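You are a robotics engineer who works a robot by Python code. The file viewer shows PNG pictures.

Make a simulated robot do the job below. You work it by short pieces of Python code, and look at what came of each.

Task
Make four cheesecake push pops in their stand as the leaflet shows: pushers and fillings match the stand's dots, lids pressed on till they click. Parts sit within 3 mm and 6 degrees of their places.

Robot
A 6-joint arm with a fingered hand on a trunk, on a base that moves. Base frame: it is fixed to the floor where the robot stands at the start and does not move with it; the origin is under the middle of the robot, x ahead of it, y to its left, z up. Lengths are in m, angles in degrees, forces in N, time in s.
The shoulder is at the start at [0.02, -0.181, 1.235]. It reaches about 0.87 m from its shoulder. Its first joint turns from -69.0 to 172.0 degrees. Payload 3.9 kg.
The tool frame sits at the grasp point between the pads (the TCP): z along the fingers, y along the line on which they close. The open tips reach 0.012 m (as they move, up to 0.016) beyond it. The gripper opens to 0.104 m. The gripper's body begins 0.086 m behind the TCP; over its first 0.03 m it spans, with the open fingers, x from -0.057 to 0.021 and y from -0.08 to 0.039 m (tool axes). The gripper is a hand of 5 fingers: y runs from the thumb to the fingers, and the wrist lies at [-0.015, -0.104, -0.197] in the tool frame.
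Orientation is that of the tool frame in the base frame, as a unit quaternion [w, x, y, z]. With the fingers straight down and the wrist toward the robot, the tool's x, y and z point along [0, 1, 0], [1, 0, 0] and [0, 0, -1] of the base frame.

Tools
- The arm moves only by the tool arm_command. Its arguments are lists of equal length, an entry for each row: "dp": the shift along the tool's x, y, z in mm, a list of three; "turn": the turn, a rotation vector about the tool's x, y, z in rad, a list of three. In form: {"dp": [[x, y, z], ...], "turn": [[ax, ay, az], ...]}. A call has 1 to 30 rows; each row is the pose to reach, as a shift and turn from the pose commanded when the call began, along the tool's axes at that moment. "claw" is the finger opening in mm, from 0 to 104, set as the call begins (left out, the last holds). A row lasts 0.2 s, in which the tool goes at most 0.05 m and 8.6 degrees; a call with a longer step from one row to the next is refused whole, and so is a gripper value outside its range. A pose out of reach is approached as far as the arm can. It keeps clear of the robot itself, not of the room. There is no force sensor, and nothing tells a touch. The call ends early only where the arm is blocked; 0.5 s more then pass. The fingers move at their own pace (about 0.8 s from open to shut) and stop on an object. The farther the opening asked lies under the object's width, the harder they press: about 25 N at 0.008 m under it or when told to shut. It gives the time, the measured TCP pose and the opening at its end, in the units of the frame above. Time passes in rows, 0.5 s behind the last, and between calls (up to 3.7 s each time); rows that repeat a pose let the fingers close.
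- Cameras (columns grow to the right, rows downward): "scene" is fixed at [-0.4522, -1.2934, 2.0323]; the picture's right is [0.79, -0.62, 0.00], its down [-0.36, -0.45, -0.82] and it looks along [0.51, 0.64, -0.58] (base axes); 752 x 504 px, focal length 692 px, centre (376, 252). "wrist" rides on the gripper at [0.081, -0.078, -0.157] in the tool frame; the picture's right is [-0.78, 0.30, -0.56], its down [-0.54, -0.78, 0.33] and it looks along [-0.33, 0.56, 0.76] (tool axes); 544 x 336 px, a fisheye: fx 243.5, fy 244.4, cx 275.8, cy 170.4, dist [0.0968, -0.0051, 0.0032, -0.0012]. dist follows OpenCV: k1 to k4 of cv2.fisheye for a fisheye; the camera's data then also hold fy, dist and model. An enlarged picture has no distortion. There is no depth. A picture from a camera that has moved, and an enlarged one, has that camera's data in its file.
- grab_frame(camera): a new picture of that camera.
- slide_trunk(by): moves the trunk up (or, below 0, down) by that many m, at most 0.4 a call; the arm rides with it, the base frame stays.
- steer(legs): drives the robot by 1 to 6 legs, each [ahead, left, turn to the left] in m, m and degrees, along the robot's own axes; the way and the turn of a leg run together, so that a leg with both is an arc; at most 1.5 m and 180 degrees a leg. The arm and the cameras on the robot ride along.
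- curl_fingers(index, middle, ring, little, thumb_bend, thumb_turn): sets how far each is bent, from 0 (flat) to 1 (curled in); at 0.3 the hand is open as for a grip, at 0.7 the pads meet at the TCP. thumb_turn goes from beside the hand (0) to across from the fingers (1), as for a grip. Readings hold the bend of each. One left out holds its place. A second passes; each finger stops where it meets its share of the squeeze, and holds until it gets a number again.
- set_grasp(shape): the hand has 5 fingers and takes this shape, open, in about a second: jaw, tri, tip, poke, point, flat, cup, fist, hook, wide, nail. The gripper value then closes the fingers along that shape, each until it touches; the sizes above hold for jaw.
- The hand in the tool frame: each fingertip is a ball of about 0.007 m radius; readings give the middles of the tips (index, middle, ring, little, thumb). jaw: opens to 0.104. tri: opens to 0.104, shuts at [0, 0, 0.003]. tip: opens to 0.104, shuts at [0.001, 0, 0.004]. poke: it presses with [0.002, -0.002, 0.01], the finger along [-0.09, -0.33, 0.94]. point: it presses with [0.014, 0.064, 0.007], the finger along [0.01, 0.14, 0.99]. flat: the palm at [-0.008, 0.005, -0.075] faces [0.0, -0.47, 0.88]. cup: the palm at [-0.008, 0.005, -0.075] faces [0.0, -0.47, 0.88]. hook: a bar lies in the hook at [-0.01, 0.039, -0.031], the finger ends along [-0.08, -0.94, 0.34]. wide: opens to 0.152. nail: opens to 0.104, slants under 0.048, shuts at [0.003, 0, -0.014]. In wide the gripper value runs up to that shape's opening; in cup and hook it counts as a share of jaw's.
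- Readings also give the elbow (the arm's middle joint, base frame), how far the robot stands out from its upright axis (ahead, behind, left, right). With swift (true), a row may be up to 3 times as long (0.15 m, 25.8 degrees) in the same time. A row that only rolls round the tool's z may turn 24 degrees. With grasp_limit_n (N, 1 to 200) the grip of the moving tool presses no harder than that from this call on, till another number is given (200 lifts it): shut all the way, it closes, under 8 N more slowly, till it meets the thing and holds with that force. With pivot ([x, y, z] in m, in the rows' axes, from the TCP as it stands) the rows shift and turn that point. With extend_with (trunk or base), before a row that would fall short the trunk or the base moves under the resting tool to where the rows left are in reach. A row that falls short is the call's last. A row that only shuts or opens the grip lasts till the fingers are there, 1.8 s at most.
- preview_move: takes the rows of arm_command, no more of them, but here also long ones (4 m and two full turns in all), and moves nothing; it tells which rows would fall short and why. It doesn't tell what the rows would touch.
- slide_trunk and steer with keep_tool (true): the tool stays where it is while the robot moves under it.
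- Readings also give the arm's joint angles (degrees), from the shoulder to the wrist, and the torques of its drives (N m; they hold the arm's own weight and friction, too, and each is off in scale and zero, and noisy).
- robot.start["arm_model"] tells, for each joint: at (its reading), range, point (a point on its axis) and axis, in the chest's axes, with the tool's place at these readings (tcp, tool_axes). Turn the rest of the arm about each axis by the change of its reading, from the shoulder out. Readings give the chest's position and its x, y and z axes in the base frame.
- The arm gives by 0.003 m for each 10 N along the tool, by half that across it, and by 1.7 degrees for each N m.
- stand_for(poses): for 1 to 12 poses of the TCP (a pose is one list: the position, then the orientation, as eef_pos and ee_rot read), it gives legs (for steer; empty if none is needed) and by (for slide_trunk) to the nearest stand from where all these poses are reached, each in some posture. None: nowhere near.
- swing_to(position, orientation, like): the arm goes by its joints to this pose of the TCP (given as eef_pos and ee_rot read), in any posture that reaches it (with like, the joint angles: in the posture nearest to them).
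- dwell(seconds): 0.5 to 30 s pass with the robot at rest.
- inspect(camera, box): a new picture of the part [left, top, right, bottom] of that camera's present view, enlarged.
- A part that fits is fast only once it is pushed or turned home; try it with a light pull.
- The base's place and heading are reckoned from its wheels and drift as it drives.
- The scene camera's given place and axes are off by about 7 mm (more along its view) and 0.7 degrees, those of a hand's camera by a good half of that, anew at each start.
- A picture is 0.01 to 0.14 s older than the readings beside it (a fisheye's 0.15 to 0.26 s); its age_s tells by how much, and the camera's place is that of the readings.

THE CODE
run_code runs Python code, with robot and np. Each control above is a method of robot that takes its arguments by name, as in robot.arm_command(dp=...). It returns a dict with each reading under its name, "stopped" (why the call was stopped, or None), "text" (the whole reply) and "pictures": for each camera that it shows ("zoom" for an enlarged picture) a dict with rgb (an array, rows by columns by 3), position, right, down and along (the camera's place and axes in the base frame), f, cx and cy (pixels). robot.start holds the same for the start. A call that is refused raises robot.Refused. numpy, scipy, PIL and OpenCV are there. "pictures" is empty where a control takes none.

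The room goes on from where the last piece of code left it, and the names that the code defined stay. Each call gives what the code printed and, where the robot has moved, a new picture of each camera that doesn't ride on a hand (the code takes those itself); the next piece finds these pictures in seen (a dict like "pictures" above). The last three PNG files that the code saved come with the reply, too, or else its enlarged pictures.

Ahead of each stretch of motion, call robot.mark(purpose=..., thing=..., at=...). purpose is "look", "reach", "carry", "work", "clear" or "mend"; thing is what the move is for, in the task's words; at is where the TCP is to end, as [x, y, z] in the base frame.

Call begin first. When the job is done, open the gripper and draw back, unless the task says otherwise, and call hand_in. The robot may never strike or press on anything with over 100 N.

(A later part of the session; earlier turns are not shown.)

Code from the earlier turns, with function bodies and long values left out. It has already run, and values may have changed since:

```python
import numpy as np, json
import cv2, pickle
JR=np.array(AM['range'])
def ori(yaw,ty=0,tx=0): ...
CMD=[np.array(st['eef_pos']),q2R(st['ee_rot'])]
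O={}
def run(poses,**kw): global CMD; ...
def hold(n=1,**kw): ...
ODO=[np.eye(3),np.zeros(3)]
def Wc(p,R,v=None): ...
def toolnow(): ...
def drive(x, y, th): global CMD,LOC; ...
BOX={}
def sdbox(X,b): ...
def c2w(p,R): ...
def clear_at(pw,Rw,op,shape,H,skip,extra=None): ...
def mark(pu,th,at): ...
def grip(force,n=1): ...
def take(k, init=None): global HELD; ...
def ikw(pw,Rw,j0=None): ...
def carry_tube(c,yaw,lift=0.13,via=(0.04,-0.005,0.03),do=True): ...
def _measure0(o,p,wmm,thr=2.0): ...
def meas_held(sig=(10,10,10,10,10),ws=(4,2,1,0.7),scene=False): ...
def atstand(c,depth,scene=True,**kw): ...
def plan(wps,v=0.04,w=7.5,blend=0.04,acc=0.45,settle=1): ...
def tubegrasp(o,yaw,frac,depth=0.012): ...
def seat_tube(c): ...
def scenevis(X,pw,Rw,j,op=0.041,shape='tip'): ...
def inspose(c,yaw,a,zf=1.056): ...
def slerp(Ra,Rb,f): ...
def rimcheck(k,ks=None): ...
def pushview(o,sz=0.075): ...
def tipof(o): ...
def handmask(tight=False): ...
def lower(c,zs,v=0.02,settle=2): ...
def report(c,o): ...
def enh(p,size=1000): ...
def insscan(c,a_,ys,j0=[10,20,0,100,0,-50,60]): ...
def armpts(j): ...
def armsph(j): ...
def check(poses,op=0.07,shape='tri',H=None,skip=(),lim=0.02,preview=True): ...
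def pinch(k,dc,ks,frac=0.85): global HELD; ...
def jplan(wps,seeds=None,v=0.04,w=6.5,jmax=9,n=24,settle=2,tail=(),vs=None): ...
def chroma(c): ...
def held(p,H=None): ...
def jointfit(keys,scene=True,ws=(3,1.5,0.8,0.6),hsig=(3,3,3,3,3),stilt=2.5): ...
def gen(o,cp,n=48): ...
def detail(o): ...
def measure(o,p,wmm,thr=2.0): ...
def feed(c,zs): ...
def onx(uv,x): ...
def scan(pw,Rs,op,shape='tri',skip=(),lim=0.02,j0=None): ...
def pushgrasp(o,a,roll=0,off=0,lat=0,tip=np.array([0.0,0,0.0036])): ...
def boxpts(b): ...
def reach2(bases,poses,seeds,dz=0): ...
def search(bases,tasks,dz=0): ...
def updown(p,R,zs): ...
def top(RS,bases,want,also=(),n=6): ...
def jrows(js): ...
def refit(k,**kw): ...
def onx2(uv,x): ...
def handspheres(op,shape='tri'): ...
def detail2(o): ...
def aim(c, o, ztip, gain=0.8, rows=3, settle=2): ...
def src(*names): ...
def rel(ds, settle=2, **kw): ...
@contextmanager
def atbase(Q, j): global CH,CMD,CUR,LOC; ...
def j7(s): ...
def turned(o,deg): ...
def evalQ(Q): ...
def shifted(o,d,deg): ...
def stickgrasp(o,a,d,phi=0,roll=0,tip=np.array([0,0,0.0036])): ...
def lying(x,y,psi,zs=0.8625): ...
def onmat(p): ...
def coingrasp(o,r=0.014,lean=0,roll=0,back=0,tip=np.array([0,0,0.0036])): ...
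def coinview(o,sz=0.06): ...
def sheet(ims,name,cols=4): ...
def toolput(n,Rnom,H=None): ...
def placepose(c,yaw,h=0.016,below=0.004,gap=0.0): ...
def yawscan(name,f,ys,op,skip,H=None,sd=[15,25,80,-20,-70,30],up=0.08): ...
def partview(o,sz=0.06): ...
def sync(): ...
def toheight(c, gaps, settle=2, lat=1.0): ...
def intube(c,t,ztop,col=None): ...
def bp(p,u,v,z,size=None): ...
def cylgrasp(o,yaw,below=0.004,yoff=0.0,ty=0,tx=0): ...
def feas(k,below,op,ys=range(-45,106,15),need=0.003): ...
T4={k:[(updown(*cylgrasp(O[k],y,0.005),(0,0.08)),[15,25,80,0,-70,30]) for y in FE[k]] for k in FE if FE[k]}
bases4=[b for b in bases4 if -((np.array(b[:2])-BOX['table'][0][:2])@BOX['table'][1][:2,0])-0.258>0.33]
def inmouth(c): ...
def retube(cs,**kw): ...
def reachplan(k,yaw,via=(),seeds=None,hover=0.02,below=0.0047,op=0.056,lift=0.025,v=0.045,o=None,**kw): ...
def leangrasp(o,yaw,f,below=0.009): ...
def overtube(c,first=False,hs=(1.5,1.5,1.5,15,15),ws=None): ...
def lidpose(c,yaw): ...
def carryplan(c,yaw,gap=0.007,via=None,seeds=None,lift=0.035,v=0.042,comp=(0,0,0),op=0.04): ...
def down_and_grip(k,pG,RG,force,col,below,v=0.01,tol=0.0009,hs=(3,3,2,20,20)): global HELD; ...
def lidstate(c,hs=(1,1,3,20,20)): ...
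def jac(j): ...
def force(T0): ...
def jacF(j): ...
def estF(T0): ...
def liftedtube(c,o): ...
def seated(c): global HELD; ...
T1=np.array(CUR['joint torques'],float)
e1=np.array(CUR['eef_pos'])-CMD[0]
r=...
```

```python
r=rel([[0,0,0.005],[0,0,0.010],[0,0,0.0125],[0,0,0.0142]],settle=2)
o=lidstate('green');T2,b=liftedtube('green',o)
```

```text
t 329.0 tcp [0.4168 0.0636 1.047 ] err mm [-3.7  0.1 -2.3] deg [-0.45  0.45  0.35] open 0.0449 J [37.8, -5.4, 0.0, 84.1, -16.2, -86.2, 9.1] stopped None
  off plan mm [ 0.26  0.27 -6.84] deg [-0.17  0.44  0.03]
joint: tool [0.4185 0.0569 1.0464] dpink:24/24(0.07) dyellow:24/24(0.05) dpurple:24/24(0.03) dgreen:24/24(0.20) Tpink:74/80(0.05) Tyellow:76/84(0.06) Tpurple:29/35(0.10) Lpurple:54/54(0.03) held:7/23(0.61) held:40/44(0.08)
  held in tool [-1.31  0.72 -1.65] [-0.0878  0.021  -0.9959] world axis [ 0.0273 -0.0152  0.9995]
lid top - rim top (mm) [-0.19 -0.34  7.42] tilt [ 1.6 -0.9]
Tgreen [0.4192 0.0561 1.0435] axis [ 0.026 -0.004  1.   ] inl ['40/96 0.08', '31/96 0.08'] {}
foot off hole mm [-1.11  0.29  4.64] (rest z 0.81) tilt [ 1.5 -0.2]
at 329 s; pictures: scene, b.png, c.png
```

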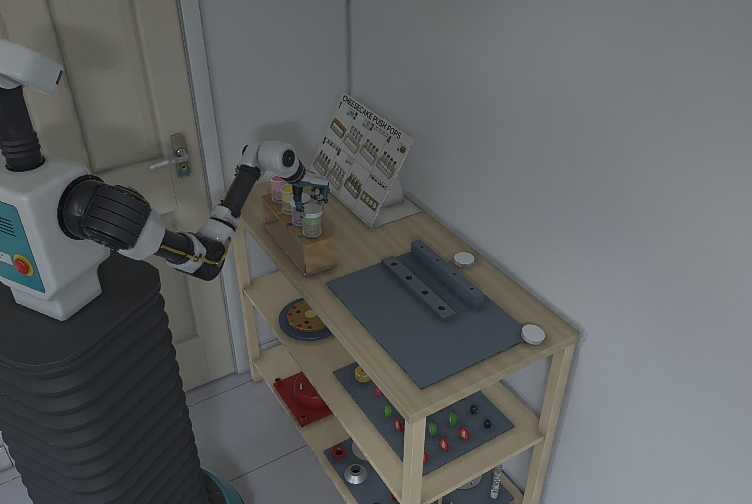

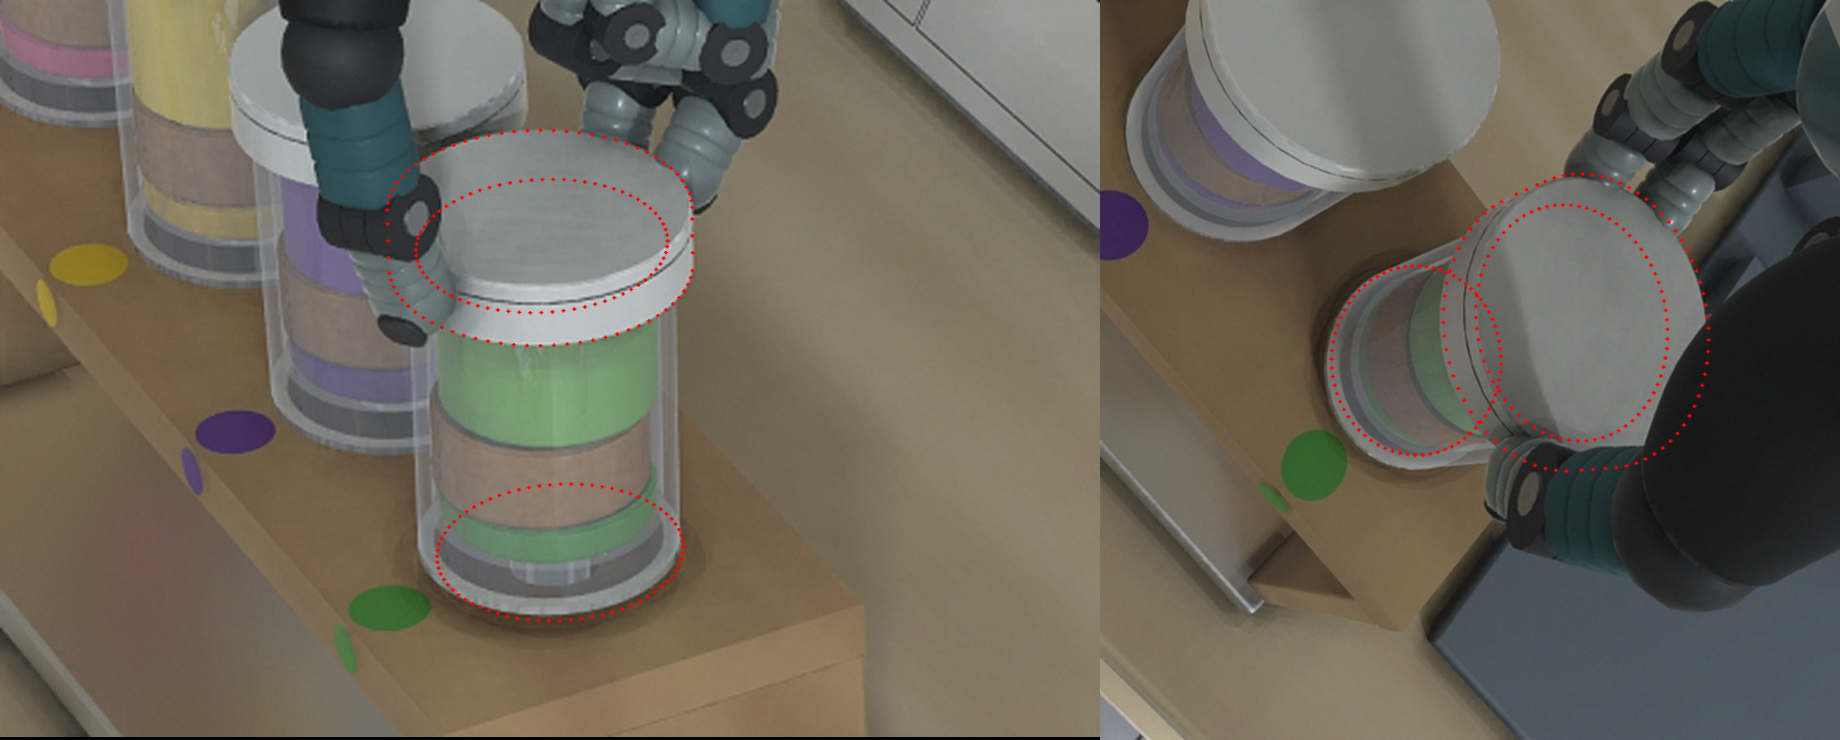

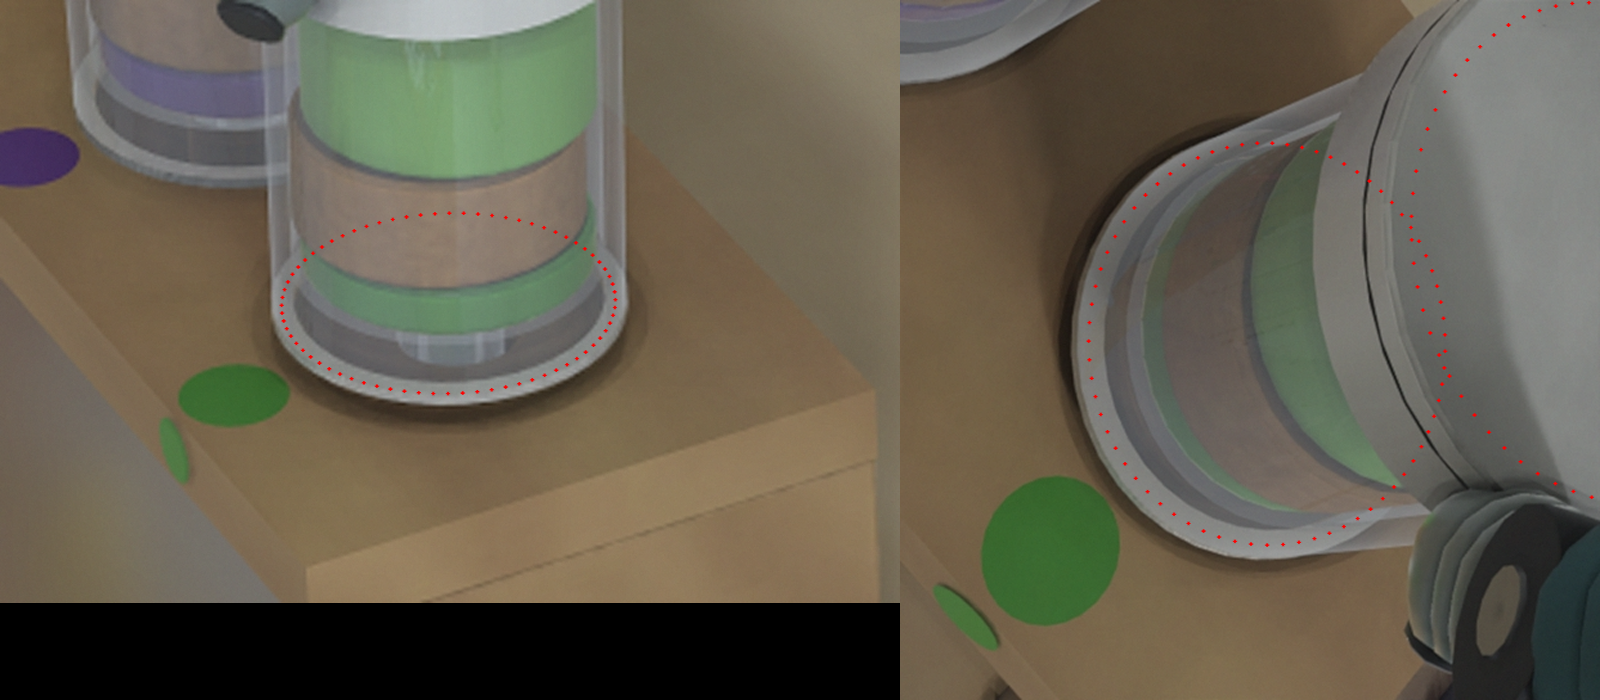

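```python
r=rel([[0.0004,-0.0001,-0.003],[0.0005,-0.0002,-0.006]],settle=1)
mark('clear','lid',toolnow()[0]);r=hold(2,claw=70)
L=seated('green')
```

```text
t 330.0 tcp [0.4173 0.0636 1.0422] err mm [-3.7  0.3 -1.1] deg [-0.41  0.13  0.52] open 0.0448 J [37.4, -5.2, 0.0, 83.7, -15.9, -85.4, 9.3] stopped None
t 331.5 tcp [0.4168 0.0642 1.0405] err mm [-4.2  0.9 -2.8] deg [-0.45  0.45  0.6 ] open 0.0691 J [37.3, -5.2, 0.0, 83.6, -16.0, -85.4, 9.3] stopped None
loc shift mm [1.6 0.1 1.2] mrad [-1.1  0.1  0.2] tool [0.4197 0.0562 1.0414] dpink:24/24 dyellow:24/24 dpurple:24/24 dgreen:24/24 Tpink:73/80 Tyellow:74/84 Tpurple:27/32 Lpurple:53/54
  off plan mm [ 0.71 -0.51  1.03] deg [ 0.02  0.01 -0.01]
Lgreen [0.4188 0.0562 1.0442] axis [-0.002 -0.003  1.   ] inl ['35/54 0.03', '45/54 0.03'] {}
lid top - rim top [-0.85  0.03  3.48] off hole [0.3 0.2] tilt [-0.1 -0.2]
at 332 s; pictures: scene, b.png
```

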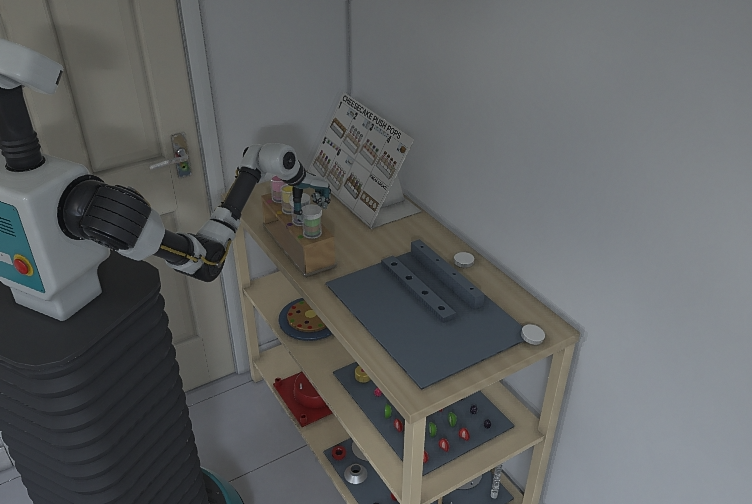

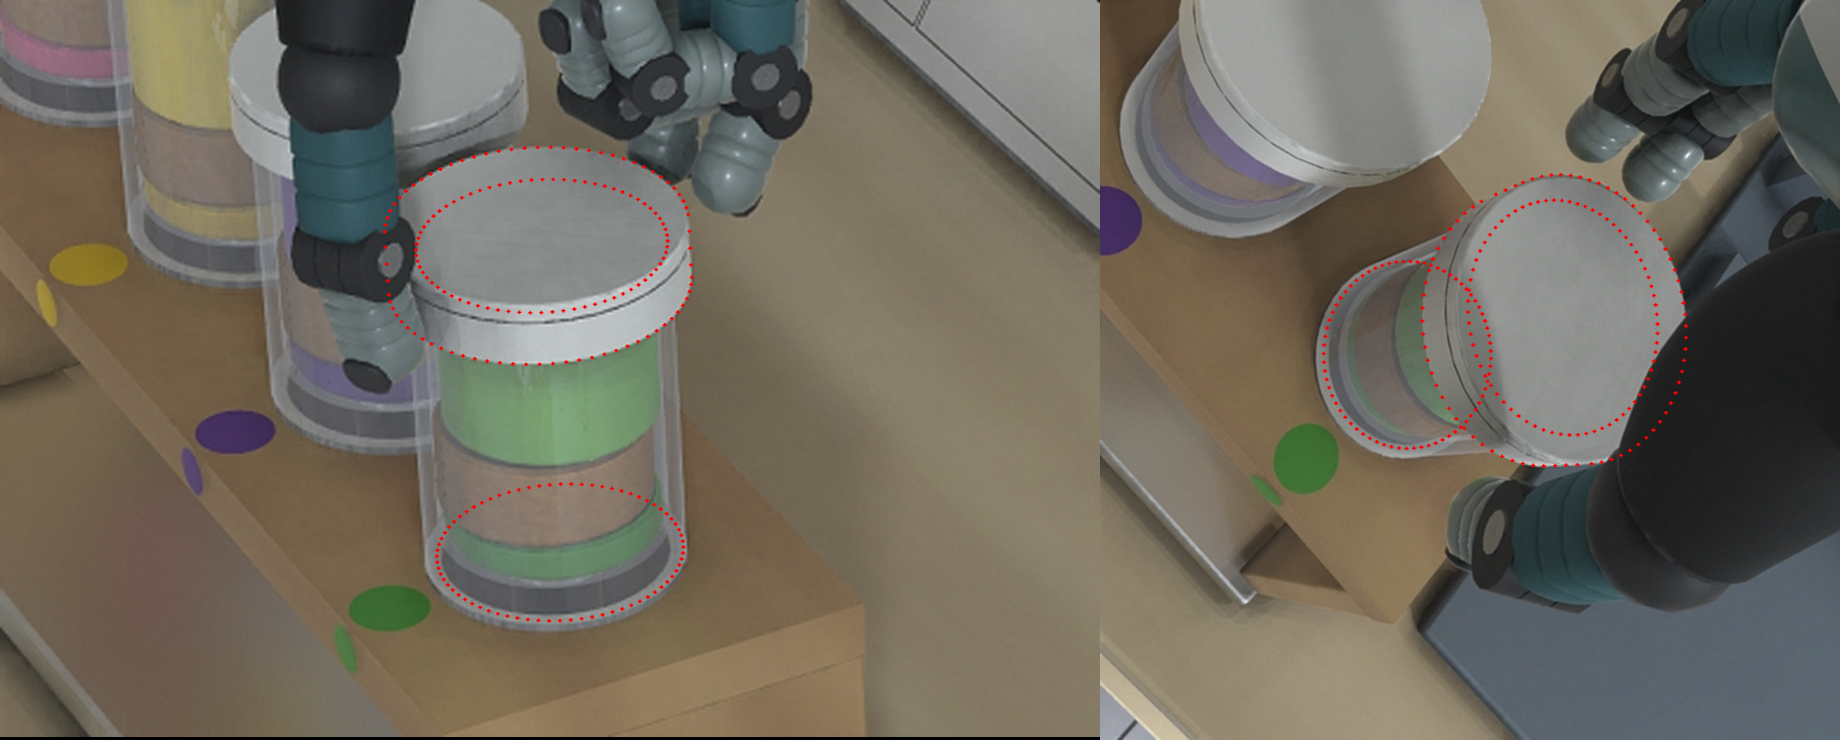

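```python
O['Tgreen']['c'][:2]=L['c'][:2]
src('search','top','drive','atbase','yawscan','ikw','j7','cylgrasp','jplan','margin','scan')
print(type(T4),len(T4));print({k:(type(v),len(v)) for k,v in T4.items()} if isinstance(T4,dict) else '');print(len(bases4),bases4[:3]);print(BOX)
print(CUR['robot x, y, heading'],CUR['stands out'],ODO,O['lA'],O['lC'])
```

```text
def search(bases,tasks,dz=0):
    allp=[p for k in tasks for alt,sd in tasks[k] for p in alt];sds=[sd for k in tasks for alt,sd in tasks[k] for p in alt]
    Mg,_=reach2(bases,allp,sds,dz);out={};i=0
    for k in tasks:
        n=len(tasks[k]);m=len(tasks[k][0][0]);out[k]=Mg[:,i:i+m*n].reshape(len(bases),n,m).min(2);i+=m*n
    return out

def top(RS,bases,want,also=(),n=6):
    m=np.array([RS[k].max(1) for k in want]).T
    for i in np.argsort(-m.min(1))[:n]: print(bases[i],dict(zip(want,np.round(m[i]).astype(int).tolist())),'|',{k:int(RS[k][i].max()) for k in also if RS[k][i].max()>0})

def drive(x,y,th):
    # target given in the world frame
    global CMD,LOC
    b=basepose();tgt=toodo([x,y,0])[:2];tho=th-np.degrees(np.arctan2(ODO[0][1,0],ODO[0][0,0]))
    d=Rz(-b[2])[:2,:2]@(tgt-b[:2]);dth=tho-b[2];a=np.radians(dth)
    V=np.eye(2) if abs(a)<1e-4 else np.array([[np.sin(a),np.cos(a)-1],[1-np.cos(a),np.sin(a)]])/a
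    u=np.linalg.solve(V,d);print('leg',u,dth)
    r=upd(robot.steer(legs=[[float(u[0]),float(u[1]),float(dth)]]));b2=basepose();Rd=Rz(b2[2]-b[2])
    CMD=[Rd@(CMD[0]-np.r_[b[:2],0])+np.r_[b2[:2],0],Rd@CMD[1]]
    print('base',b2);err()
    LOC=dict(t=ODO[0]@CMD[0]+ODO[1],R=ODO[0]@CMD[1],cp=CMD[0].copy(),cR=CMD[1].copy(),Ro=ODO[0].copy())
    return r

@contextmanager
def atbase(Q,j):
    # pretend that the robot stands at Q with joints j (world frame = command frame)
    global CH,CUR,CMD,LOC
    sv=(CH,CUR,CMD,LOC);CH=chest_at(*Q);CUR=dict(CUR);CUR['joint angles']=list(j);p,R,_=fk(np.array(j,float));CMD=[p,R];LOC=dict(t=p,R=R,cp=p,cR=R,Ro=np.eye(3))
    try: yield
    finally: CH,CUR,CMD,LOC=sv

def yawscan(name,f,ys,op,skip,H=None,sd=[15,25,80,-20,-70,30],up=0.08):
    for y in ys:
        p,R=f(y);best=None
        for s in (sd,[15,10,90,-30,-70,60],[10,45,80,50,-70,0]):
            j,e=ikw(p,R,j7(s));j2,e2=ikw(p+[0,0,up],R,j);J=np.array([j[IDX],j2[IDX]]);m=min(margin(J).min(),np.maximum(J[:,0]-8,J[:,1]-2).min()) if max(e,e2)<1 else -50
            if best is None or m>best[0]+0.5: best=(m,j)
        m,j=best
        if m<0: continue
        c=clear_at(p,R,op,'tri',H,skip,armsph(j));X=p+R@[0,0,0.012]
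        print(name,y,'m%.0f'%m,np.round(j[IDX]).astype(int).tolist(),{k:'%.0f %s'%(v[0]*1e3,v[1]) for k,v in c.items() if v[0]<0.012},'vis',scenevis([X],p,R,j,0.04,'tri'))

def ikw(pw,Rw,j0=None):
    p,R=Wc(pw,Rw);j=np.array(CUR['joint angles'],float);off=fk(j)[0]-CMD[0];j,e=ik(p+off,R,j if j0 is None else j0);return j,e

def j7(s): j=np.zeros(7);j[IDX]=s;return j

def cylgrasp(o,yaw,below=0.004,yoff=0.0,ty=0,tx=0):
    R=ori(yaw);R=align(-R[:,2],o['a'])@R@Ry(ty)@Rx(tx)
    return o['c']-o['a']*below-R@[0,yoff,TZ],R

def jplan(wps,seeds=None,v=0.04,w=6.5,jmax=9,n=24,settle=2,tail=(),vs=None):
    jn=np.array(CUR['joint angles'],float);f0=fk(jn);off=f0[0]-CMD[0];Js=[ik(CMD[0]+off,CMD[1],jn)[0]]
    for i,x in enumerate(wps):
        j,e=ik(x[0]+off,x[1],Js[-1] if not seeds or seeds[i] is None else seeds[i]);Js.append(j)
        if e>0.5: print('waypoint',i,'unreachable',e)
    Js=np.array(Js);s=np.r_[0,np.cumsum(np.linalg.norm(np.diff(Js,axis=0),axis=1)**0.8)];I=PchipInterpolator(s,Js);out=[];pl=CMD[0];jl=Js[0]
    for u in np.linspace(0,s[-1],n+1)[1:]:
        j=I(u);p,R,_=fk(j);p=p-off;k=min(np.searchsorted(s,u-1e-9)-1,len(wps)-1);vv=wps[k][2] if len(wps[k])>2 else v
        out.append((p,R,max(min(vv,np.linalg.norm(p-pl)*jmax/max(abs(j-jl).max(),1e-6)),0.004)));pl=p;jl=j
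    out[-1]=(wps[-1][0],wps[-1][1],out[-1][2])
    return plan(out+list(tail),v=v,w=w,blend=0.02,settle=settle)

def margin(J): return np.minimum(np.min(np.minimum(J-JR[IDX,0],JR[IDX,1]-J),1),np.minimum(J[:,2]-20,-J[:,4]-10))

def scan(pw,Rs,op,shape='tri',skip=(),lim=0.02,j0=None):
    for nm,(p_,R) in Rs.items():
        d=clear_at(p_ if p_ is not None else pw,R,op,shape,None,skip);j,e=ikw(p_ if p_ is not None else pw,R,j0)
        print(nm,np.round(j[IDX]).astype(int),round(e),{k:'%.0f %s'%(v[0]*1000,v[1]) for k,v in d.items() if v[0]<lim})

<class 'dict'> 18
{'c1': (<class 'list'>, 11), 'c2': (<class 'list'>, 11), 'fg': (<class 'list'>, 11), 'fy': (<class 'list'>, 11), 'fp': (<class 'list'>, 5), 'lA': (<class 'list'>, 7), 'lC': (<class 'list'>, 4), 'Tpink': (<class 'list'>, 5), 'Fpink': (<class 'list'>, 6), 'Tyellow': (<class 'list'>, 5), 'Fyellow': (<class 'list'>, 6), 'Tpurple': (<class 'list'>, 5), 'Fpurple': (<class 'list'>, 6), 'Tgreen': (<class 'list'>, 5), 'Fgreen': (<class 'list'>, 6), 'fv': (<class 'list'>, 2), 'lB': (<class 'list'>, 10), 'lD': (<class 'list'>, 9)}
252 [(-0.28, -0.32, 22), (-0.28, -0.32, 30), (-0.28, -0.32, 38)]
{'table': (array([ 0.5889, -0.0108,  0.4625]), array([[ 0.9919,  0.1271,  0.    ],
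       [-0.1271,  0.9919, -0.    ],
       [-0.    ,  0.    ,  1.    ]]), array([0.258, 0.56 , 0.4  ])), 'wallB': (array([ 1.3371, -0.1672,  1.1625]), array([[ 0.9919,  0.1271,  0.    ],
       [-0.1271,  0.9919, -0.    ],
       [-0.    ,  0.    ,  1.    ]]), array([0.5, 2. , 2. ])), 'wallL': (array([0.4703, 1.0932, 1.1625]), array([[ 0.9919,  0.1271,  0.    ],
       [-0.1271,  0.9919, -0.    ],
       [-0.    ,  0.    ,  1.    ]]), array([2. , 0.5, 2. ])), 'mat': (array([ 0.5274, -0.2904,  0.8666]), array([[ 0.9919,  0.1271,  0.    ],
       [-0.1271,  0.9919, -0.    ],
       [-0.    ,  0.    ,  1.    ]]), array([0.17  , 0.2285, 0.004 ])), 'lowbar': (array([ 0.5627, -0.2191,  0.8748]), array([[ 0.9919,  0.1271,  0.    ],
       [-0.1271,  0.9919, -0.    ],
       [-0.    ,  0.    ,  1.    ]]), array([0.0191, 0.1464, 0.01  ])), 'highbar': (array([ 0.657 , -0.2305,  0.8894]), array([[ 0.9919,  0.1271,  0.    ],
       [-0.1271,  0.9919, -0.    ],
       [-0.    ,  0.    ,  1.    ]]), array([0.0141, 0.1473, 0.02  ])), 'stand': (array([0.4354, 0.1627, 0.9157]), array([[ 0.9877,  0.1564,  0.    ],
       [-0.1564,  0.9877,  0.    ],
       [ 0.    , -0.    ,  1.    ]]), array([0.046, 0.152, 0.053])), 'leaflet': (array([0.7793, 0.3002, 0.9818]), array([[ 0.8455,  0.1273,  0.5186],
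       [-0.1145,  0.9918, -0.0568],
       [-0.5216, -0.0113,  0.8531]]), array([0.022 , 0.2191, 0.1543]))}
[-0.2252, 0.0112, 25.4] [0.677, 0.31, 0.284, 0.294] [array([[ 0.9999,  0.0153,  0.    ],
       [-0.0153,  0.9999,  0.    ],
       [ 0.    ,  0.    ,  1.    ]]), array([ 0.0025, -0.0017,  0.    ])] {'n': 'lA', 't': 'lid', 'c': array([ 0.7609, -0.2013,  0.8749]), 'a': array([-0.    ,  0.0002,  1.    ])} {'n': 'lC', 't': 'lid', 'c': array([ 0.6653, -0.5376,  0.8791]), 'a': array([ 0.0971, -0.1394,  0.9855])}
at 332 s; pictures: none, as the robot has not moved
```

```python
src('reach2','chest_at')
print(T4['lA'][0][1],T4['lC'][0][1],T4['Tpink'][0][1],len(T4['lA'][0][0]))
for k in('lA','lC'):
    for y in range(-60,91,15):
        p,R=cylgrasp(O[k],y,0.004);c=clear_at(p,R,0.07,'tri',None,(k,));c2=clear_at(p,R,0.056,'tri',None,(k,))
        print(k,y,{n:'%.1f %s'%(v[0]*1e3,v[1]) for n,v in c.items() if v[0]<0.012},'|',{n:'%.1f %s'%(v[0]*1e3,v[1]) for n,v in c2.items() if v[0]<0.004})
```

```text
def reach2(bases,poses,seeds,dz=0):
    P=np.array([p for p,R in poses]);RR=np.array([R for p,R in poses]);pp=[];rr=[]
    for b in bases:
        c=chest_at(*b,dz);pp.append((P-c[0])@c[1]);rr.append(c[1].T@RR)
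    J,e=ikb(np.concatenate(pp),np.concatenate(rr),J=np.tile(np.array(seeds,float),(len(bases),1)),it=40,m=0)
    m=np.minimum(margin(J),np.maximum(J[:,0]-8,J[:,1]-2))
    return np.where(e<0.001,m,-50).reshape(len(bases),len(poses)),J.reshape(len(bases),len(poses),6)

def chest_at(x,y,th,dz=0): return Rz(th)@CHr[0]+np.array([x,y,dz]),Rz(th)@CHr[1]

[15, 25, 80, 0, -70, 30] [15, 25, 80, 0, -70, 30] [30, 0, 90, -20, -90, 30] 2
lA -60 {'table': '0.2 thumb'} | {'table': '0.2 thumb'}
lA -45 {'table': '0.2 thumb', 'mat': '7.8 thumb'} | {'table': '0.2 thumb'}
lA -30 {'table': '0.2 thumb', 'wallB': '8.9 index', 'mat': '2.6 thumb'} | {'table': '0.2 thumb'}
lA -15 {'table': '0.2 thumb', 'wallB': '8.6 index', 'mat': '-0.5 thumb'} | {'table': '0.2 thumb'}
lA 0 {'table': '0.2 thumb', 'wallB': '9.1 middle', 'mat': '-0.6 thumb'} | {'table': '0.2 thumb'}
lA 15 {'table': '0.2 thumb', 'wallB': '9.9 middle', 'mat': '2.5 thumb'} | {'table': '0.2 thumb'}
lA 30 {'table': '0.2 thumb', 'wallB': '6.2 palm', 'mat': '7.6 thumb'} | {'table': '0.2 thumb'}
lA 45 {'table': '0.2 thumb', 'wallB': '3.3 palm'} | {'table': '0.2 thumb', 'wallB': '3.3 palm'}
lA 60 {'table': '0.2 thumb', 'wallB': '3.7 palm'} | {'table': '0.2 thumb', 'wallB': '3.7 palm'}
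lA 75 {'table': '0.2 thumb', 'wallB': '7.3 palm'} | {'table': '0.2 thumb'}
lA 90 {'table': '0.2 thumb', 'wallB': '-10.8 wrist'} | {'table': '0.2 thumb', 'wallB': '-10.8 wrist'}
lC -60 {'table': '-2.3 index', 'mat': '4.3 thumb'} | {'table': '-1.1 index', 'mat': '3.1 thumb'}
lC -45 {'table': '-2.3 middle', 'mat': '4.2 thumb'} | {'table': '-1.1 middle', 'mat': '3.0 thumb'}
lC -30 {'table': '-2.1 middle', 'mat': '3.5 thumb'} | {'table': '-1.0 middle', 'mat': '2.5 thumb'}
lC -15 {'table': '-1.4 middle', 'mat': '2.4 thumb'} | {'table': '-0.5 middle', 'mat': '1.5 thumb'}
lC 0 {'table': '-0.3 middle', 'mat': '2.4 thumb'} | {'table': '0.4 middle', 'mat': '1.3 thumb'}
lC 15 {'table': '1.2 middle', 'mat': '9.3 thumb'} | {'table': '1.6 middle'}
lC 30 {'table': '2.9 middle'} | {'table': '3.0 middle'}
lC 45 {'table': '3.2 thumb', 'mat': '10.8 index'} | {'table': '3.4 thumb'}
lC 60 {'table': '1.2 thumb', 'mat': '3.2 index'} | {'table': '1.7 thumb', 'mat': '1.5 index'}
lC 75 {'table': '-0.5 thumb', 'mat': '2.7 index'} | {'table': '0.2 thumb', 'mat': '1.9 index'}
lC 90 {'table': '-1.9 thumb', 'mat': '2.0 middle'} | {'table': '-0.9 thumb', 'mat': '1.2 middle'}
at 332 s; pictures: none, as the robot has not moved
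```

```python
def two(p,R,up=0.07): return [(p,R),(p+[0,0,up],R)]
SD=[[15,25,80,0,-70,30],[15,10,90,-30,-70,60],[10,45,80,50,-70,0]]
YA=[-50,-40,-30,15,22,30];YC=[20,30,40,50];YT=[-30,-15,0,10,20,25]
T5={'lA':[(two(*cylgrasp(O['lA'],y,0.004)),SD[0]) for y in YA],'lC':[(two(*cylgrasp(O['lC'],y,0.004)),SD[0]) for y in YC]}
for c in('pink','yellow'): T5[c]=[([(O['T'+c]['c']+[0,0,-0.008],ori(y)),(O['T'+c]['c']+[0,0,0.045],ori(y))],[30,0,90,-20,-90,30]) for y in YT]
def edged(x,y): return (np.array([0.333,0.022])-[x,y])@[0.9919,-0.1271]
bases5=[(round(x,2),round(y,2),th) for x in np.arange(-0.2,0.0,0.02) for y in np.arange(-0.36,-0.02,0.03) for th in range(30,86,6) if edged(x,y)>0.345]
print(len(bases5));import time;t_=time.time()
R5=search(bases5,T5);print(time.time()-t_)
for want in(('lA','lC','pink','yellow'),('lA','lC','yellow'),('lC','yellow'),('lA','pink','yellow'),('lA','lC')):
    print(want);top(R5,bases5,want,also=('lA','lC','pink','yellow'),n=4)
```

```text
1000
16.247153759002686
('lA', 'lC', 'pink', 'yellow')
(np.float64(-0.2), np.float64(-0.36), 30) {'lA': -50, 'lC': -50, 'pink': -50, 'yellow': -50} | {}
(np.float64(-0.2), np.float64(-0.36), 36) {'lA': -50, 'lC': -50, 'pink': -50, 'yellow': -50} | {}
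(np.float64(-0.2), np.float64(-0.36), 42) {'lA': -50, 'lC': -50, 'pink': -50, 'yellow': -50} | {}
(np.float64(-0.2), np.float64(-0.36), 48) {'lA': -50, 'lC': -50, 'pink': -50, 'yellow': -50} | {}
('lA', 'lC', 'yellow')
(np.float64(-0.2), np.float64(-0.36), 30) {'lA': -50, 'lC': -50, 'yellow': -50} | {}
(np.float64(-0.2), np.float64(-0.36), 36) {'lA': -50, 'lC': -50, 'yellow': -50} | {}
(np.float64(-0.2), np.float64(-0.36), 42) {'lA': -50, 'lC': -50, 'yellow': -50} | {}
(np.float64(-0.2), np.float64(-0.36), 48) {'lA': -50, 'lC': -50, 'yellow': -50} | {}
('lC', 'yellow')
(np.float64(-0.1), np.float64(-0.3), 54) {'lC': 17, 'yellow': 8} | {'lC': 17, 'yellow': 7}
(np.float64(-0.08), np.float64(-0.27), 48) {'lC': 20, 'yellow': 4} | {'lC': 20, 'yellow': 3}
(np.float64(-0.06), np.float64(-0.21), 48) {'lC': 2, 'yellow': 2} | {'lC': 2, 'pink': 2, 'yellow': 2}
(np.float64(-0.06), np.float64(-0.24), 48) {'lC': 15, 'yellow': 2} | {'lC': 15, 'yellow': 1}
('lA', 'pink', 'yellow')
(np.float64(-0.06), np.float64(-0.27), 72) {'lA': 29, 'pink': 25, 'yellow': 21} | {'lA': 29, 'pink': 25, 'yellow': 21}
(np.float64(-0.06), np.float64(-0.24), 66) {'lA': 27, 'pink': 20, 'yellow': 21} | {'lA': 26, 'pink': 19, 'yellow': 21}
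(np.float64(-0.08), np.float64(-0.3), 78) {'lA': 19, 'pink': 20, 'yellow': 23} | {'lA': 19, 'pink': 19, 'yellow': 22}
(np.float64(-0.08), np.float64(-0.24), 72) {'lA': 20, 'pink': 28, 'yellow': 19} | {'lA': 20, 'pink': 28, 'yellow': 18}
('lA', 'lC')
(np.float64(-0.2), np.float64(-0.36), 30) {'lA': -50, 'lC': -50} | {}
(np.float64(-0.2), np.float64(-0.36), 36) {'lA': -50, 'lC': -50} | {}
(np.float64(-0.2), np.float64(-0.36), 42) {'lA': -50, 'lC': -50} | {}
(np.float64(-0.2), np.float64(-0.36), 48) {'lA': -50, 'lC': -50} | {}
at 332 s; pictures: none, as the robot has not moved
```

```python
from PIL import Image
p0=robot.start['pictures']['scene'];im=np.asarray(p0['rgb']).astype(float);im=np.clip(im*1.7,0,255).astype(np.uint8)
im=cv2.resize(im,None,fx=2,fy=2,interpolation=cv2.INTER_CUBIC)
q=dict(p0);q['cam']='scene';q['ep']=-5
def pr(X):
    X=np.array(X,float)-p0['position'];z=X@np.array(p0['along']);return np.c_[p0['cx']+p0['f']*(X@np.array(p0['right']))/z,p0['cy']+p0['f']*(X@np.array(p0['down']))/z]
a=np.linspace(0,2*np.pi,120)
for z,col in((0.05,(255,0,0)),(0.25,(0,255,0))):
    for u,v in pr(np.c_[0.3*np.cos(a),0.3*np.sin(a),a*0+z]): cv2.circle(im,(int(u*2),int(v*2)),1,col,-1)
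Image.fromarray(im).save('a.png');print(robot.start.get('stands out'))
print(max(b[0] for b in bases4),min(edged(b[0],b[1]) for b in bases4))
```

```text
[0.392, 0.284, 0.284, 0.644]
-0.08 0.3661865
at 332 s; pictures: a.png
```

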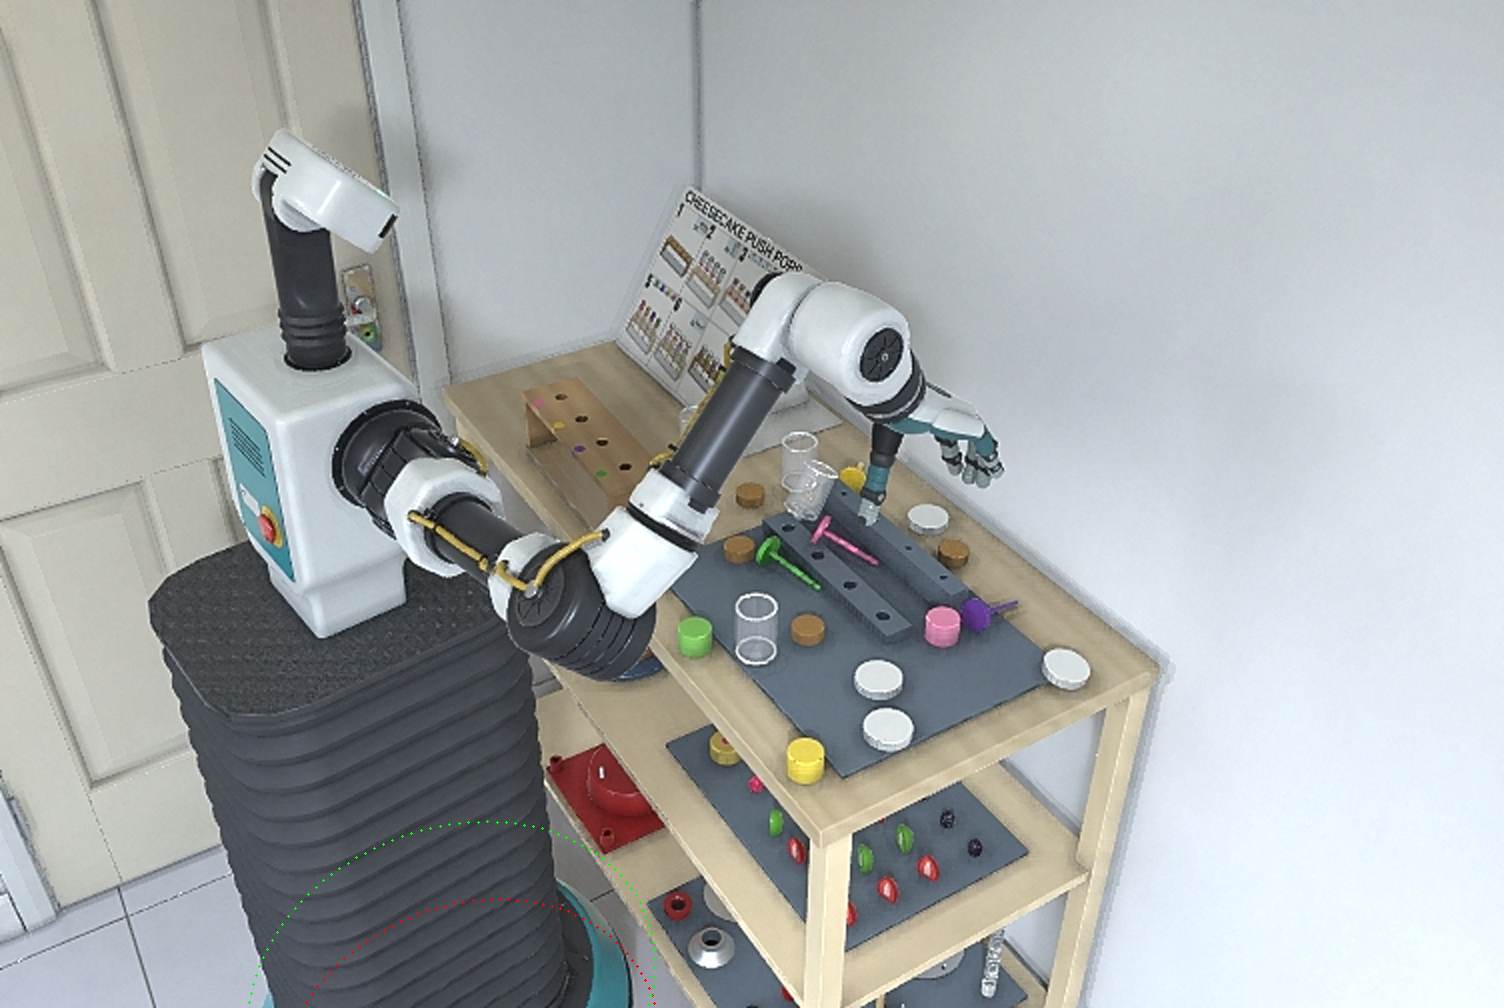

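```python
top(R5,bases5,('lC',),also=('lA','pink','yellow'),n=6)
for Q in((-0.09,-0.28,48),(-0.10,-0.30,54)):
    print('B1',Q,edged(*Q[:2]))
    with atbase(Q,j7([15,25,80,0,-70,30])):
        yawscan('lC',lambda y:cylgrasp(O['lC'],y,0.004),[20,30,40,50],0.068,('lC',))
        yawscan('yel',lambda y:(O['Tyellow']['c']+[0,0,0.004],ori(y)),[0,10,20,25,30],0.068,('Tyellow','Fyellow'),sd=[30,0,90,-20,-90,30],up=0.04)
for Q in((-0.065,-0.26,70),(-0.075,-0.26,72)):
    print('B2',Q,edged(*Q[:2]))
    with atbase(Q,j7([15,25,80,0,-70,30])):
        yawscan('lA',lambda y:cylgrasp(O['lA'],y,0.004),[-50,-40,-30,0,15,22,30,40],0.066,('lA',))
        for c in('yellow','pink'): yawscan(c,lambda y:(O['T'+c]['c']+[0,0,0.004],ori(y)),[-15,0,10,20,25,30,40],0.068,('T'+c,'F'+c),sd=[30,0,90,-20,-90,30],up=0.04)
```

```text
(np.float64(-0.06), np.float64(-0.33), 42) {'lC': 35} | {}
(np.float64(-0.06), np.float64(-0.33), 36) {'lC': 34} | {}
(np.float64(-0.08), np.float64(-0.36), 42) {'lC': 34} | {}
(np.float64(-0.06), np.float64(-0.3), 42) {'lC': 32} | {}
(np.float64(-0.08), np.float64(-0.36), 48) {'lC': 31} | {}
(np.float64(-0.06), np.float64(-0.27), 42) {'lC': 30} | {}
B1 (-0.09, -0.28, 48) 0.38118950000000007
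lC 20 m14 [14, 60, 34, 87, -47, -30] {'table': '2 middle', 'mat': '12 thumb'} vis [-7.]
yel 20 m4 [63, -18, 28, -35, -66, 49] {} vis [-2.]
yel 25 m5 [62, -18, 32, -32, -66, 42] {} vis [3.]
yel 30 m5 [60, -17, 35, -29, -66, 35] {} vis [6.]
B1 (-0.1, -0.3, 54) 0.38856650000000004
lC 20 m16 [0, 66, 37, 100, -42, -28] {'table': '2 middle', 'mat': '12 thumb'} vis [-7.]
yel 20 m5 [66, -12, 25, -33, -66, 51] {} vis [-10.]
yel 25 m10 [64, -12, 30, -30, -65, 44] {} vis [-6.]
yel 30 m11 [62, -11, 33, -27, -65, 37] {} vis [-2.]
B2 (-0.065, -0.26, 70) 0.35893400000000003
lA 0 m25 [14, 50, 45, 22, -46, 50] {'table': '0 thumb', 'wallB': '10 middle', 'mat': '1 thumb'} vis [11.]
lA 15 m26 [10, 53, 46, 37, -40, 30] {'table': '0 thumb', 'wallB': '11 middle', 'mat': '4 thumb'} vis [5.]
lA 22 m25 [10, 54, 45, 45, -38, 18] {'table': '0 thumb', 'wallB': '9 palm', 'mat': '6 thumb'} vis [2.]
lA 30 m22 [12, 55, 42, 56, -38, 1] {'table': '0 thumb', 'wallB': '6 palm', 'mat': '9 thumb'} vis [-3.]
lA 40 m11 [22, 56, 31, 69, -41, -26] {'table': '0 thumb', 'wallB': '4 palm'} vis [-9.]
yellow -15 m12 [51, -1, 54, -38, -99, 78] {} vis [-33.]
yellow 0 m16 [46, 0, 64, -35, -94, 63] {} vis [-33.]
yellow 10 m19 [43, 1, 70, -31, -92, 53] {} vis [-33.]
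yellow 20 m21 [41, 2, 74, -25, -89, 43] {} vis [-33.]
yellow 25 m22 [40, 3, 77, -22, -88, 39] {} vis [-33.]
yellow 30 m22 [39, 4, 78, -19, -87, 34] {} vis [-33.]
yellow 40 m23 [38, 6, 82, -11, -86, 25] {'Tpink': '8 index', 'Lpurple': '10 thumb'} vis [-33.]
pink 0 m9 [64, -2, 29, -36, -81, 74] {} vis [-20.]
pink 10 m20 [58, -1, 40, -33, -80, 61] {} vis [-20.]
pink 20 m23 [55, 0, 47, -28, -78, 50] {} vis [-20.]
pink 25 m24 [54, 1, 50, -25, -77, 44] {} vis [-20.]
pink 30 m24 [52, 1, 53, -22, -76, 39] {} vis [-20.]
pink 40 m26 [51, 3, 57, -15, -75, 28] {} vis [-20.]
B2 (-0.075, -0.26, 72) 0.36885300000000004
lA 0 m20 [14, 52, 40, 25, -44, 49] {'table': '0 thumb', 'wallB': '10 middle', 'mat': '1 thumb'} vis [11.]
lA 15 m22 [11, 55, 42, 40, -38, 28] {'table': '0 thumb', 'wallB': '11 middle', 'mat': '4 thumb'} vis [5.]
lA 22 m20 [11, 56, 40, 49, -36, 14] {'table': '0 thumb', 'wallB': '9 palm', 'mat': '6 thumb'} vis [2.]
lA 30 m15 [15, 57, 35, 60, -37, -5] {'table': '0 thumb', 'wallB': '6 palm', 'mat': '9 thumb'} vis [-3.]
yellow -15 m12 [50, 2, 55, -36, -99, 78] {} vis [-27.]
yellow 0 m16 [45, 3, 65, -32, -95, 63] {} vis [-27.]
yellow 10 m18 [42, 4, 71, -28, -92, 53] {} vis [-27.]
yellow 20 m20 [40, 6, 75, -23, -90, 44] {} vis [-27.]
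yellow 25 m21 [39, 7, 78, -19, -89, 40] {} vis [-27.]
yellow 30 m22 [38, 8, 79, -16, -88, 35] {} vis [-27.]
yellow 40 m23 [37, 10, 82, -8, -87, 26] {'Tpink': '8 index', 'Lpurple': '10 thumb'} vis [-27.]
pink 0 m11 [63, 1, 31, -34, -81, 73] {} vis [-18.]
pink 10 m21 [58, 2, 41, -31, -80, 61] {} vis [-18.]
pink 20 m26 [54, 3, 48, -26, -78, 50] {} vis [-18.]
pink 25 m27 [53, 4, 51, -23, -77, 44] {} vis [-18.]
pink 30 m28 [52, 5, 54, -20, -77, 39] {} vis [-18.]
pink 40 m29 [50, 6, 58, -13, -75, 28] {} vis [-18.]
at 332 s; pictures: none, as the robot has not moved
```

```python
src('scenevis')
def visat(Q,p,R,sd,X,op=0.058):
    with atbase(Q,j7(sd)):
        j,e=ikw(p,R,j7(sd))
        if e>1: return -99
        return float(scenevis([X],p,R,j,op,'tri')[0])
rows=[]
for i,Q in enumerate(bases5):
    if R5['lA'][i].max()<8 or R5['pink'][i].max()<8: continue
    out=[]
    for c in('pink','yellow'):
        best=(-99,0,0)
        for n,y in enumerate(YT):
            if R5[c][i,n]<8 or y<0: continue
            p=O['T'+c]['c']+[0,0,0.015];v=visat(Q,p,ori(y),[30,0,90,-20,-90,30],p-[0,0,0.012])
            if v>best[0]: best=(v,y,int(R5[c][i,n]))
        out.append(best)
    rows.append((tuple(map(float,Q)),int(R5['lA'][i].max()),out))
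for r_ in sorted(rows,key=lambda r:-r[2][0][0])[:12]: print(r_)
print()
for r_ in sorted(rows,key=lambda r:-r[2][1][0])[:6]: print(r_)
print('lC+yellow')
for i,Q in enumerate(bases5):
    if R5['lC'][i].max()>3 and R5['yellow'][i].max()>0: print(Q,np.round(R5['lC'][i]),np.round(R5['yellow'][i]))
```

```text
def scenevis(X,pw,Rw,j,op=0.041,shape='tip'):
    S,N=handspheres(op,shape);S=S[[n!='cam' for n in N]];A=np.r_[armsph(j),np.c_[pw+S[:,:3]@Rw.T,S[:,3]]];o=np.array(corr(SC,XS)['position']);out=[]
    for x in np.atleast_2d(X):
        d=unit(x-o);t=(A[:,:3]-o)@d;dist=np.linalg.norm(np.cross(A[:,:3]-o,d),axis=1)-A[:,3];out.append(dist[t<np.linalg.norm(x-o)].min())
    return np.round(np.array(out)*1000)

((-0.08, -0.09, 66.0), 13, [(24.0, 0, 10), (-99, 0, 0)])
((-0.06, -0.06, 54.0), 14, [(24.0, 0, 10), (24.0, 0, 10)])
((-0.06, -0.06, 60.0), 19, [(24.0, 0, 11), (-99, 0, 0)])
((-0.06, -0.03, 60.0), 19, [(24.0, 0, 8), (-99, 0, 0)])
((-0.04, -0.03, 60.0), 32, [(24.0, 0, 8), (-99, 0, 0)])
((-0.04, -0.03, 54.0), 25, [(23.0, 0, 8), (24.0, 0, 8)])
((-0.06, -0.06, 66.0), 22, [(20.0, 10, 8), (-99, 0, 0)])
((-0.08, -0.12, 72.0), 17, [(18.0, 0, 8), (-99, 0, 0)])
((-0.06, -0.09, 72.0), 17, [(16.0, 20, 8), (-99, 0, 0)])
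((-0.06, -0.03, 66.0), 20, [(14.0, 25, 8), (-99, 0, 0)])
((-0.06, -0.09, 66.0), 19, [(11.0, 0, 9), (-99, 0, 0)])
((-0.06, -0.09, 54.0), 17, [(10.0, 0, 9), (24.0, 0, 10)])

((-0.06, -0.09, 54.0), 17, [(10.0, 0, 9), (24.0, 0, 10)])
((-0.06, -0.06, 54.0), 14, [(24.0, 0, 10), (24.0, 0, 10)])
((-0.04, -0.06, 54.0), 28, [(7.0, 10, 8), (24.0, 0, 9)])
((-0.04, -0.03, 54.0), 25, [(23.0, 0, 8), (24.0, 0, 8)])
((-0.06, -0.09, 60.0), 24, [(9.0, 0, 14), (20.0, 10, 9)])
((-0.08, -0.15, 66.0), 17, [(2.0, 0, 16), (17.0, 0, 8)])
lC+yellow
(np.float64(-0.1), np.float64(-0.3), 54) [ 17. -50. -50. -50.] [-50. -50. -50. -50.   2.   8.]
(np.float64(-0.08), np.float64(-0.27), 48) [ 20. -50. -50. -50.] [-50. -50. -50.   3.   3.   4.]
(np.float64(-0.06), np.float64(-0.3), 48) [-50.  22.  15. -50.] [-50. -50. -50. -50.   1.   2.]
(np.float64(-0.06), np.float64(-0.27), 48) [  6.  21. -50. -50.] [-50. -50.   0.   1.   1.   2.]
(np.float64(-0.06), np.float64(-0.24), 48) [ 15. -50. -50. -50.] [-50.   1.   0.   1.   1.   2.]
at 332 s; pictures: none, as the robot has not moved
```

```python
for Q in((-0.07,-0.31,44),(-0.07,-0.28,44),(-0.08,-0.30,42),(-0.075,-0.26,42)):
    print('B1',Q,edged(*Q[:2]))
    with atbase(Q,j7([15,25,80,0,-70,30])):
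        yawscan('lC',lambda y:cylgrasp(O['lC'],y,0.004),[20,25,30,35,40],0.068,('lC',))
for Q in((-0.06,-0.08,56),(-0.065,-0.085,58)):
    print('B2',Q,edged(*Q[:2]))
    with atbase(Q,j7([15,25,80,0,-70,30])):
        yawscan('lA',lambda y:cylgrasp(O['lA'],y,0.004),[-50,-40,-30,0,15,22,30],0.066,('lA',))
        for c in('yellow','pink'): yawscan(c,lambda y:(O['T'+c]['c']+[0,0,0.004],ori(y)),[-15,0,10,20],0.068,('T'+c,'F'+c),sd=[30,0,90,-20,-90,30],up=0.04)
print(JR)
```

```text
B1 (-0.07, -0.31, 44) 0.35753850000000004
lC 20 m30 [6, 58, 54, 76, -44, -12] {'table': '2 middle', 'mat': '12 thumb'} vis [-7.]
lC 25 m30 [9, 58, 50, 81, -47, -23] {'table': '2 middle'} vis [-10.]
lC 30 m24 [14, 57, 44, 85, -51, -34] {'table': '3 middle'} vis [-8.]
lC 35 m15 [22, 56, 35, 86, -55, -46] {'table': '4 middle'} vis [-5.]
B1 (-0.07, -0.28, 44) 0.36135150000000005
lC 20 m28 [8, 59, 48, 82, -45, -20] {'table': '2 middle', 'mat': '12 thumb'} vis [-7.]
lC 25 m22 [13, 59, 42, 86, -49, -31] {'table': '2 middle'} vis [-10.]
lC 30 m11 [22, 57, 31, 86, -54, -45] {'table': '3 middle'} vis [-8.]
B1 (-0.08, -0.3, 42) 0.3687285
lC 20 m24 [19, 54, 44, 72, -49, -21] {'table': '2 middle', 'mat': '12 thumb'} vis [-7.]
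lC 25 m16 [25, 53, 36, 75, -52, -33] {'table': '2 middle'} vis [-10.]
B1 (-0.075, -0.26, 42) 0.36885300000000004
lC 20 m14 [23, 56, 34, 78, -51, -32] {'table': '2 middle', 'mat': '12 thumb'} vis [-7.]
B2 (-0.06, -0.08, 56) 0.37685250000000003
lA -30 m11 [28, 44, 31, 5, -52, 64] {'table': '0 thumb', 'wallB': '10 index', 'mat': '4 thumb'} vis [18.]
lA 0 m23 [16, 50, 43, 32, -41, 31] {'table': '0 thumb', 'wallB': '10 middle', 'mat': '1 thumb'} vis [11.]
lA 15 m20 [18, 53, 40, 50, -39, 3] {'table': '0 thumb', 'wallB': '11 middle', 'mat': '4 thumb'} vis [5.]
lA 22 m14 [22, 53, 34, 59, -40, -14] {'table': '0 thumb', 'wallB': '9 palm', 'mat': '6 thumb'} vis [2.]
yellow -15 m7 [31, -10, 90, -46, -104, 57] {} vis [19.]
yellow 0 m10 [28, -9, 97, -39, -99, 43] {} vis [16.]
yellow 10 m12 [26, -7, 101, -33, -98, 35] {} vis [13.]
yellow 20 m13 [25, -5, 104, -26, -97, 26] {} vis [10.]
pink -15 m11 [41, -12, 71, -46, -99, 65] {} vis [14.]
pink 0 m12 [38, -11, 79, -41, -94, 50] {} vis [14.]
pink 10 m13 [36, -10, 83, -36, -92, 40] {} vis [13.]
pink 20 m14 [34, -9, 87, -29, -90, 31] {} vis [10.]
B2 (-0.065, -0.085, 58) 0.38117650000000003
lA -30 m10 [27, 46, 30, 7, -51, 65] {'table': '0 thumb', 'wallB': '10 index', 'mat': '4 thumb'} vis [18.]
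lA 0 m22 [14, 52, 42, 34, -40, 32] {'table': '0 thumb', 'wallB': '10 middle', 'mat': '1 thumb'} vis [11.]
lA 15 m19 [16, 54, 39, 52, -38, 3] {'table': '0 thumb', 'wallB': '11 middle', 'mat': '4 thumb'} vis [5.]
lA 22 m12 [22, 55, 32, 62, -39, -16] {'table': '0 thumb', 'wallB': '9 palm', 'mat': '6 thumb'} vis [2.]
yellow -15 m5 [31, -7, 90, -43, -105, 58] {} vis [19.]
yellow 0 m9 [28, -6, 97, -37, -101, 45] {} vis [16.]
yellow 10 m11 [26, -4, 101, -31, -99, 36] {} vis [13.]
yellow 20 m12 [25, -2, 104, -23, -98, 29] {} vis [10.]
pink -15 m11 [41, -9, 71, -44, -100, 66] {} vis [16.]
pink 0 m14 [38, -8, 79, -39, -95, 51] {} vis [16.]
pink 10 m16 [36, -7, 83, -34, -93, 41] {} vis [13.]
pink 20 m17 [34, -6, 87, -27, -91, 32] {} vis [10.]
[[ -66.  170.]
 [ -23.  147.]
 [   0.    0.]
 [   2.  144.]
 [-164.  164.]
 [-115.  115.]
 [-172.  172.]]
at 332 s; pictures: none, as the robot has not moved
```

```python
B1=(-0.075,-0.31,44)
t0,R0_=toolnow();ps=plan([Wc(t0+[0,0,0.06],R0_)],v=0.022,settle=0);check(ps,0.07,'tri',lim=0.03)
jn=np.array(CUR['joint angles'],float);j,e=ikw(t0+[0,0,0.06],R0_)
b0=np.array([-0.2225,0.013,24.5])
for f in np.linspace(0,1,6):
    Q=b0*(1-f)+np.array(B1)*f
    with atbase(tuple(Q),j):
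        p,R=CMD;c=clear_at(p,R,0.07,'tri',None,(),armsph(j));print(np.round(Q,2),np.round(p,3),{k:'%.0f %s'%(v[0]*1e3,v[1]) for k,v in c.items() if v[0]<0.05})
r=run(ps)
mark('reach','lid',cylgrasp(O['lC'],25,0.004)[0]);r=drive(*B1)
```

```text
rows 4 ik err 0.0 margin 18 max step [2. 0. 1. 0. 3. 1.] end [ 42.  -5.  87. -16. -93.   8.]
  near: {'Tpurple': '28mm index r0', 'Tgreen': '9mm thumb r0', 'Lpurple': '24mm index r0', 'Lgreen': '5mm thumb r0'}
   every row is in reach
[-0.22  0.01 24.5 ] [0.422 0.059 1.102] {'Lgreen': '48 thumb'}
[-0.19 -0.05 28.4 ] [0.447 0.038 1.102] {'Tgreen': '50 thumb', 'Lgreen': '46 thumb'}
[-0.16 -0.12 32.3 ] [0.469 0.017 1.102] {}
[-0.13 -0.18 36.2 ] [ 0.488 -0.005  1.102] {}
[-0.1  -0.25 40.1 ] [ 0.504 -0.028  1.102] {}
[-0.08 -0.31 44.  ] [ 0.517 -0.051  1.102] {}
t 333.0 tcp [0.418  0.0646 1.1007] err mm [-3.   1.3 -2.6] deg [-0.45  0.45  0.6 ] open 0.069 J [43.1, -5.5, 0.0, 86.0, -16.2, -93.3, 7.6] stopped None
leg [-0.0602 -0.3516] 19.474501483999944
base [-0.0794 -0.3062 45.4   ]
t 335.7 tcp [ 0.5127 -0.0357  1.1009] err mm [ 2.7  0.5 -2.4] deg [-0.51  0.29  0.06] open 0.069 J [43.1, -5.9, 0.0, 85.8, -16.7, -93.2, 7.6] stopped None
at 336 s; pictures: scene
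```

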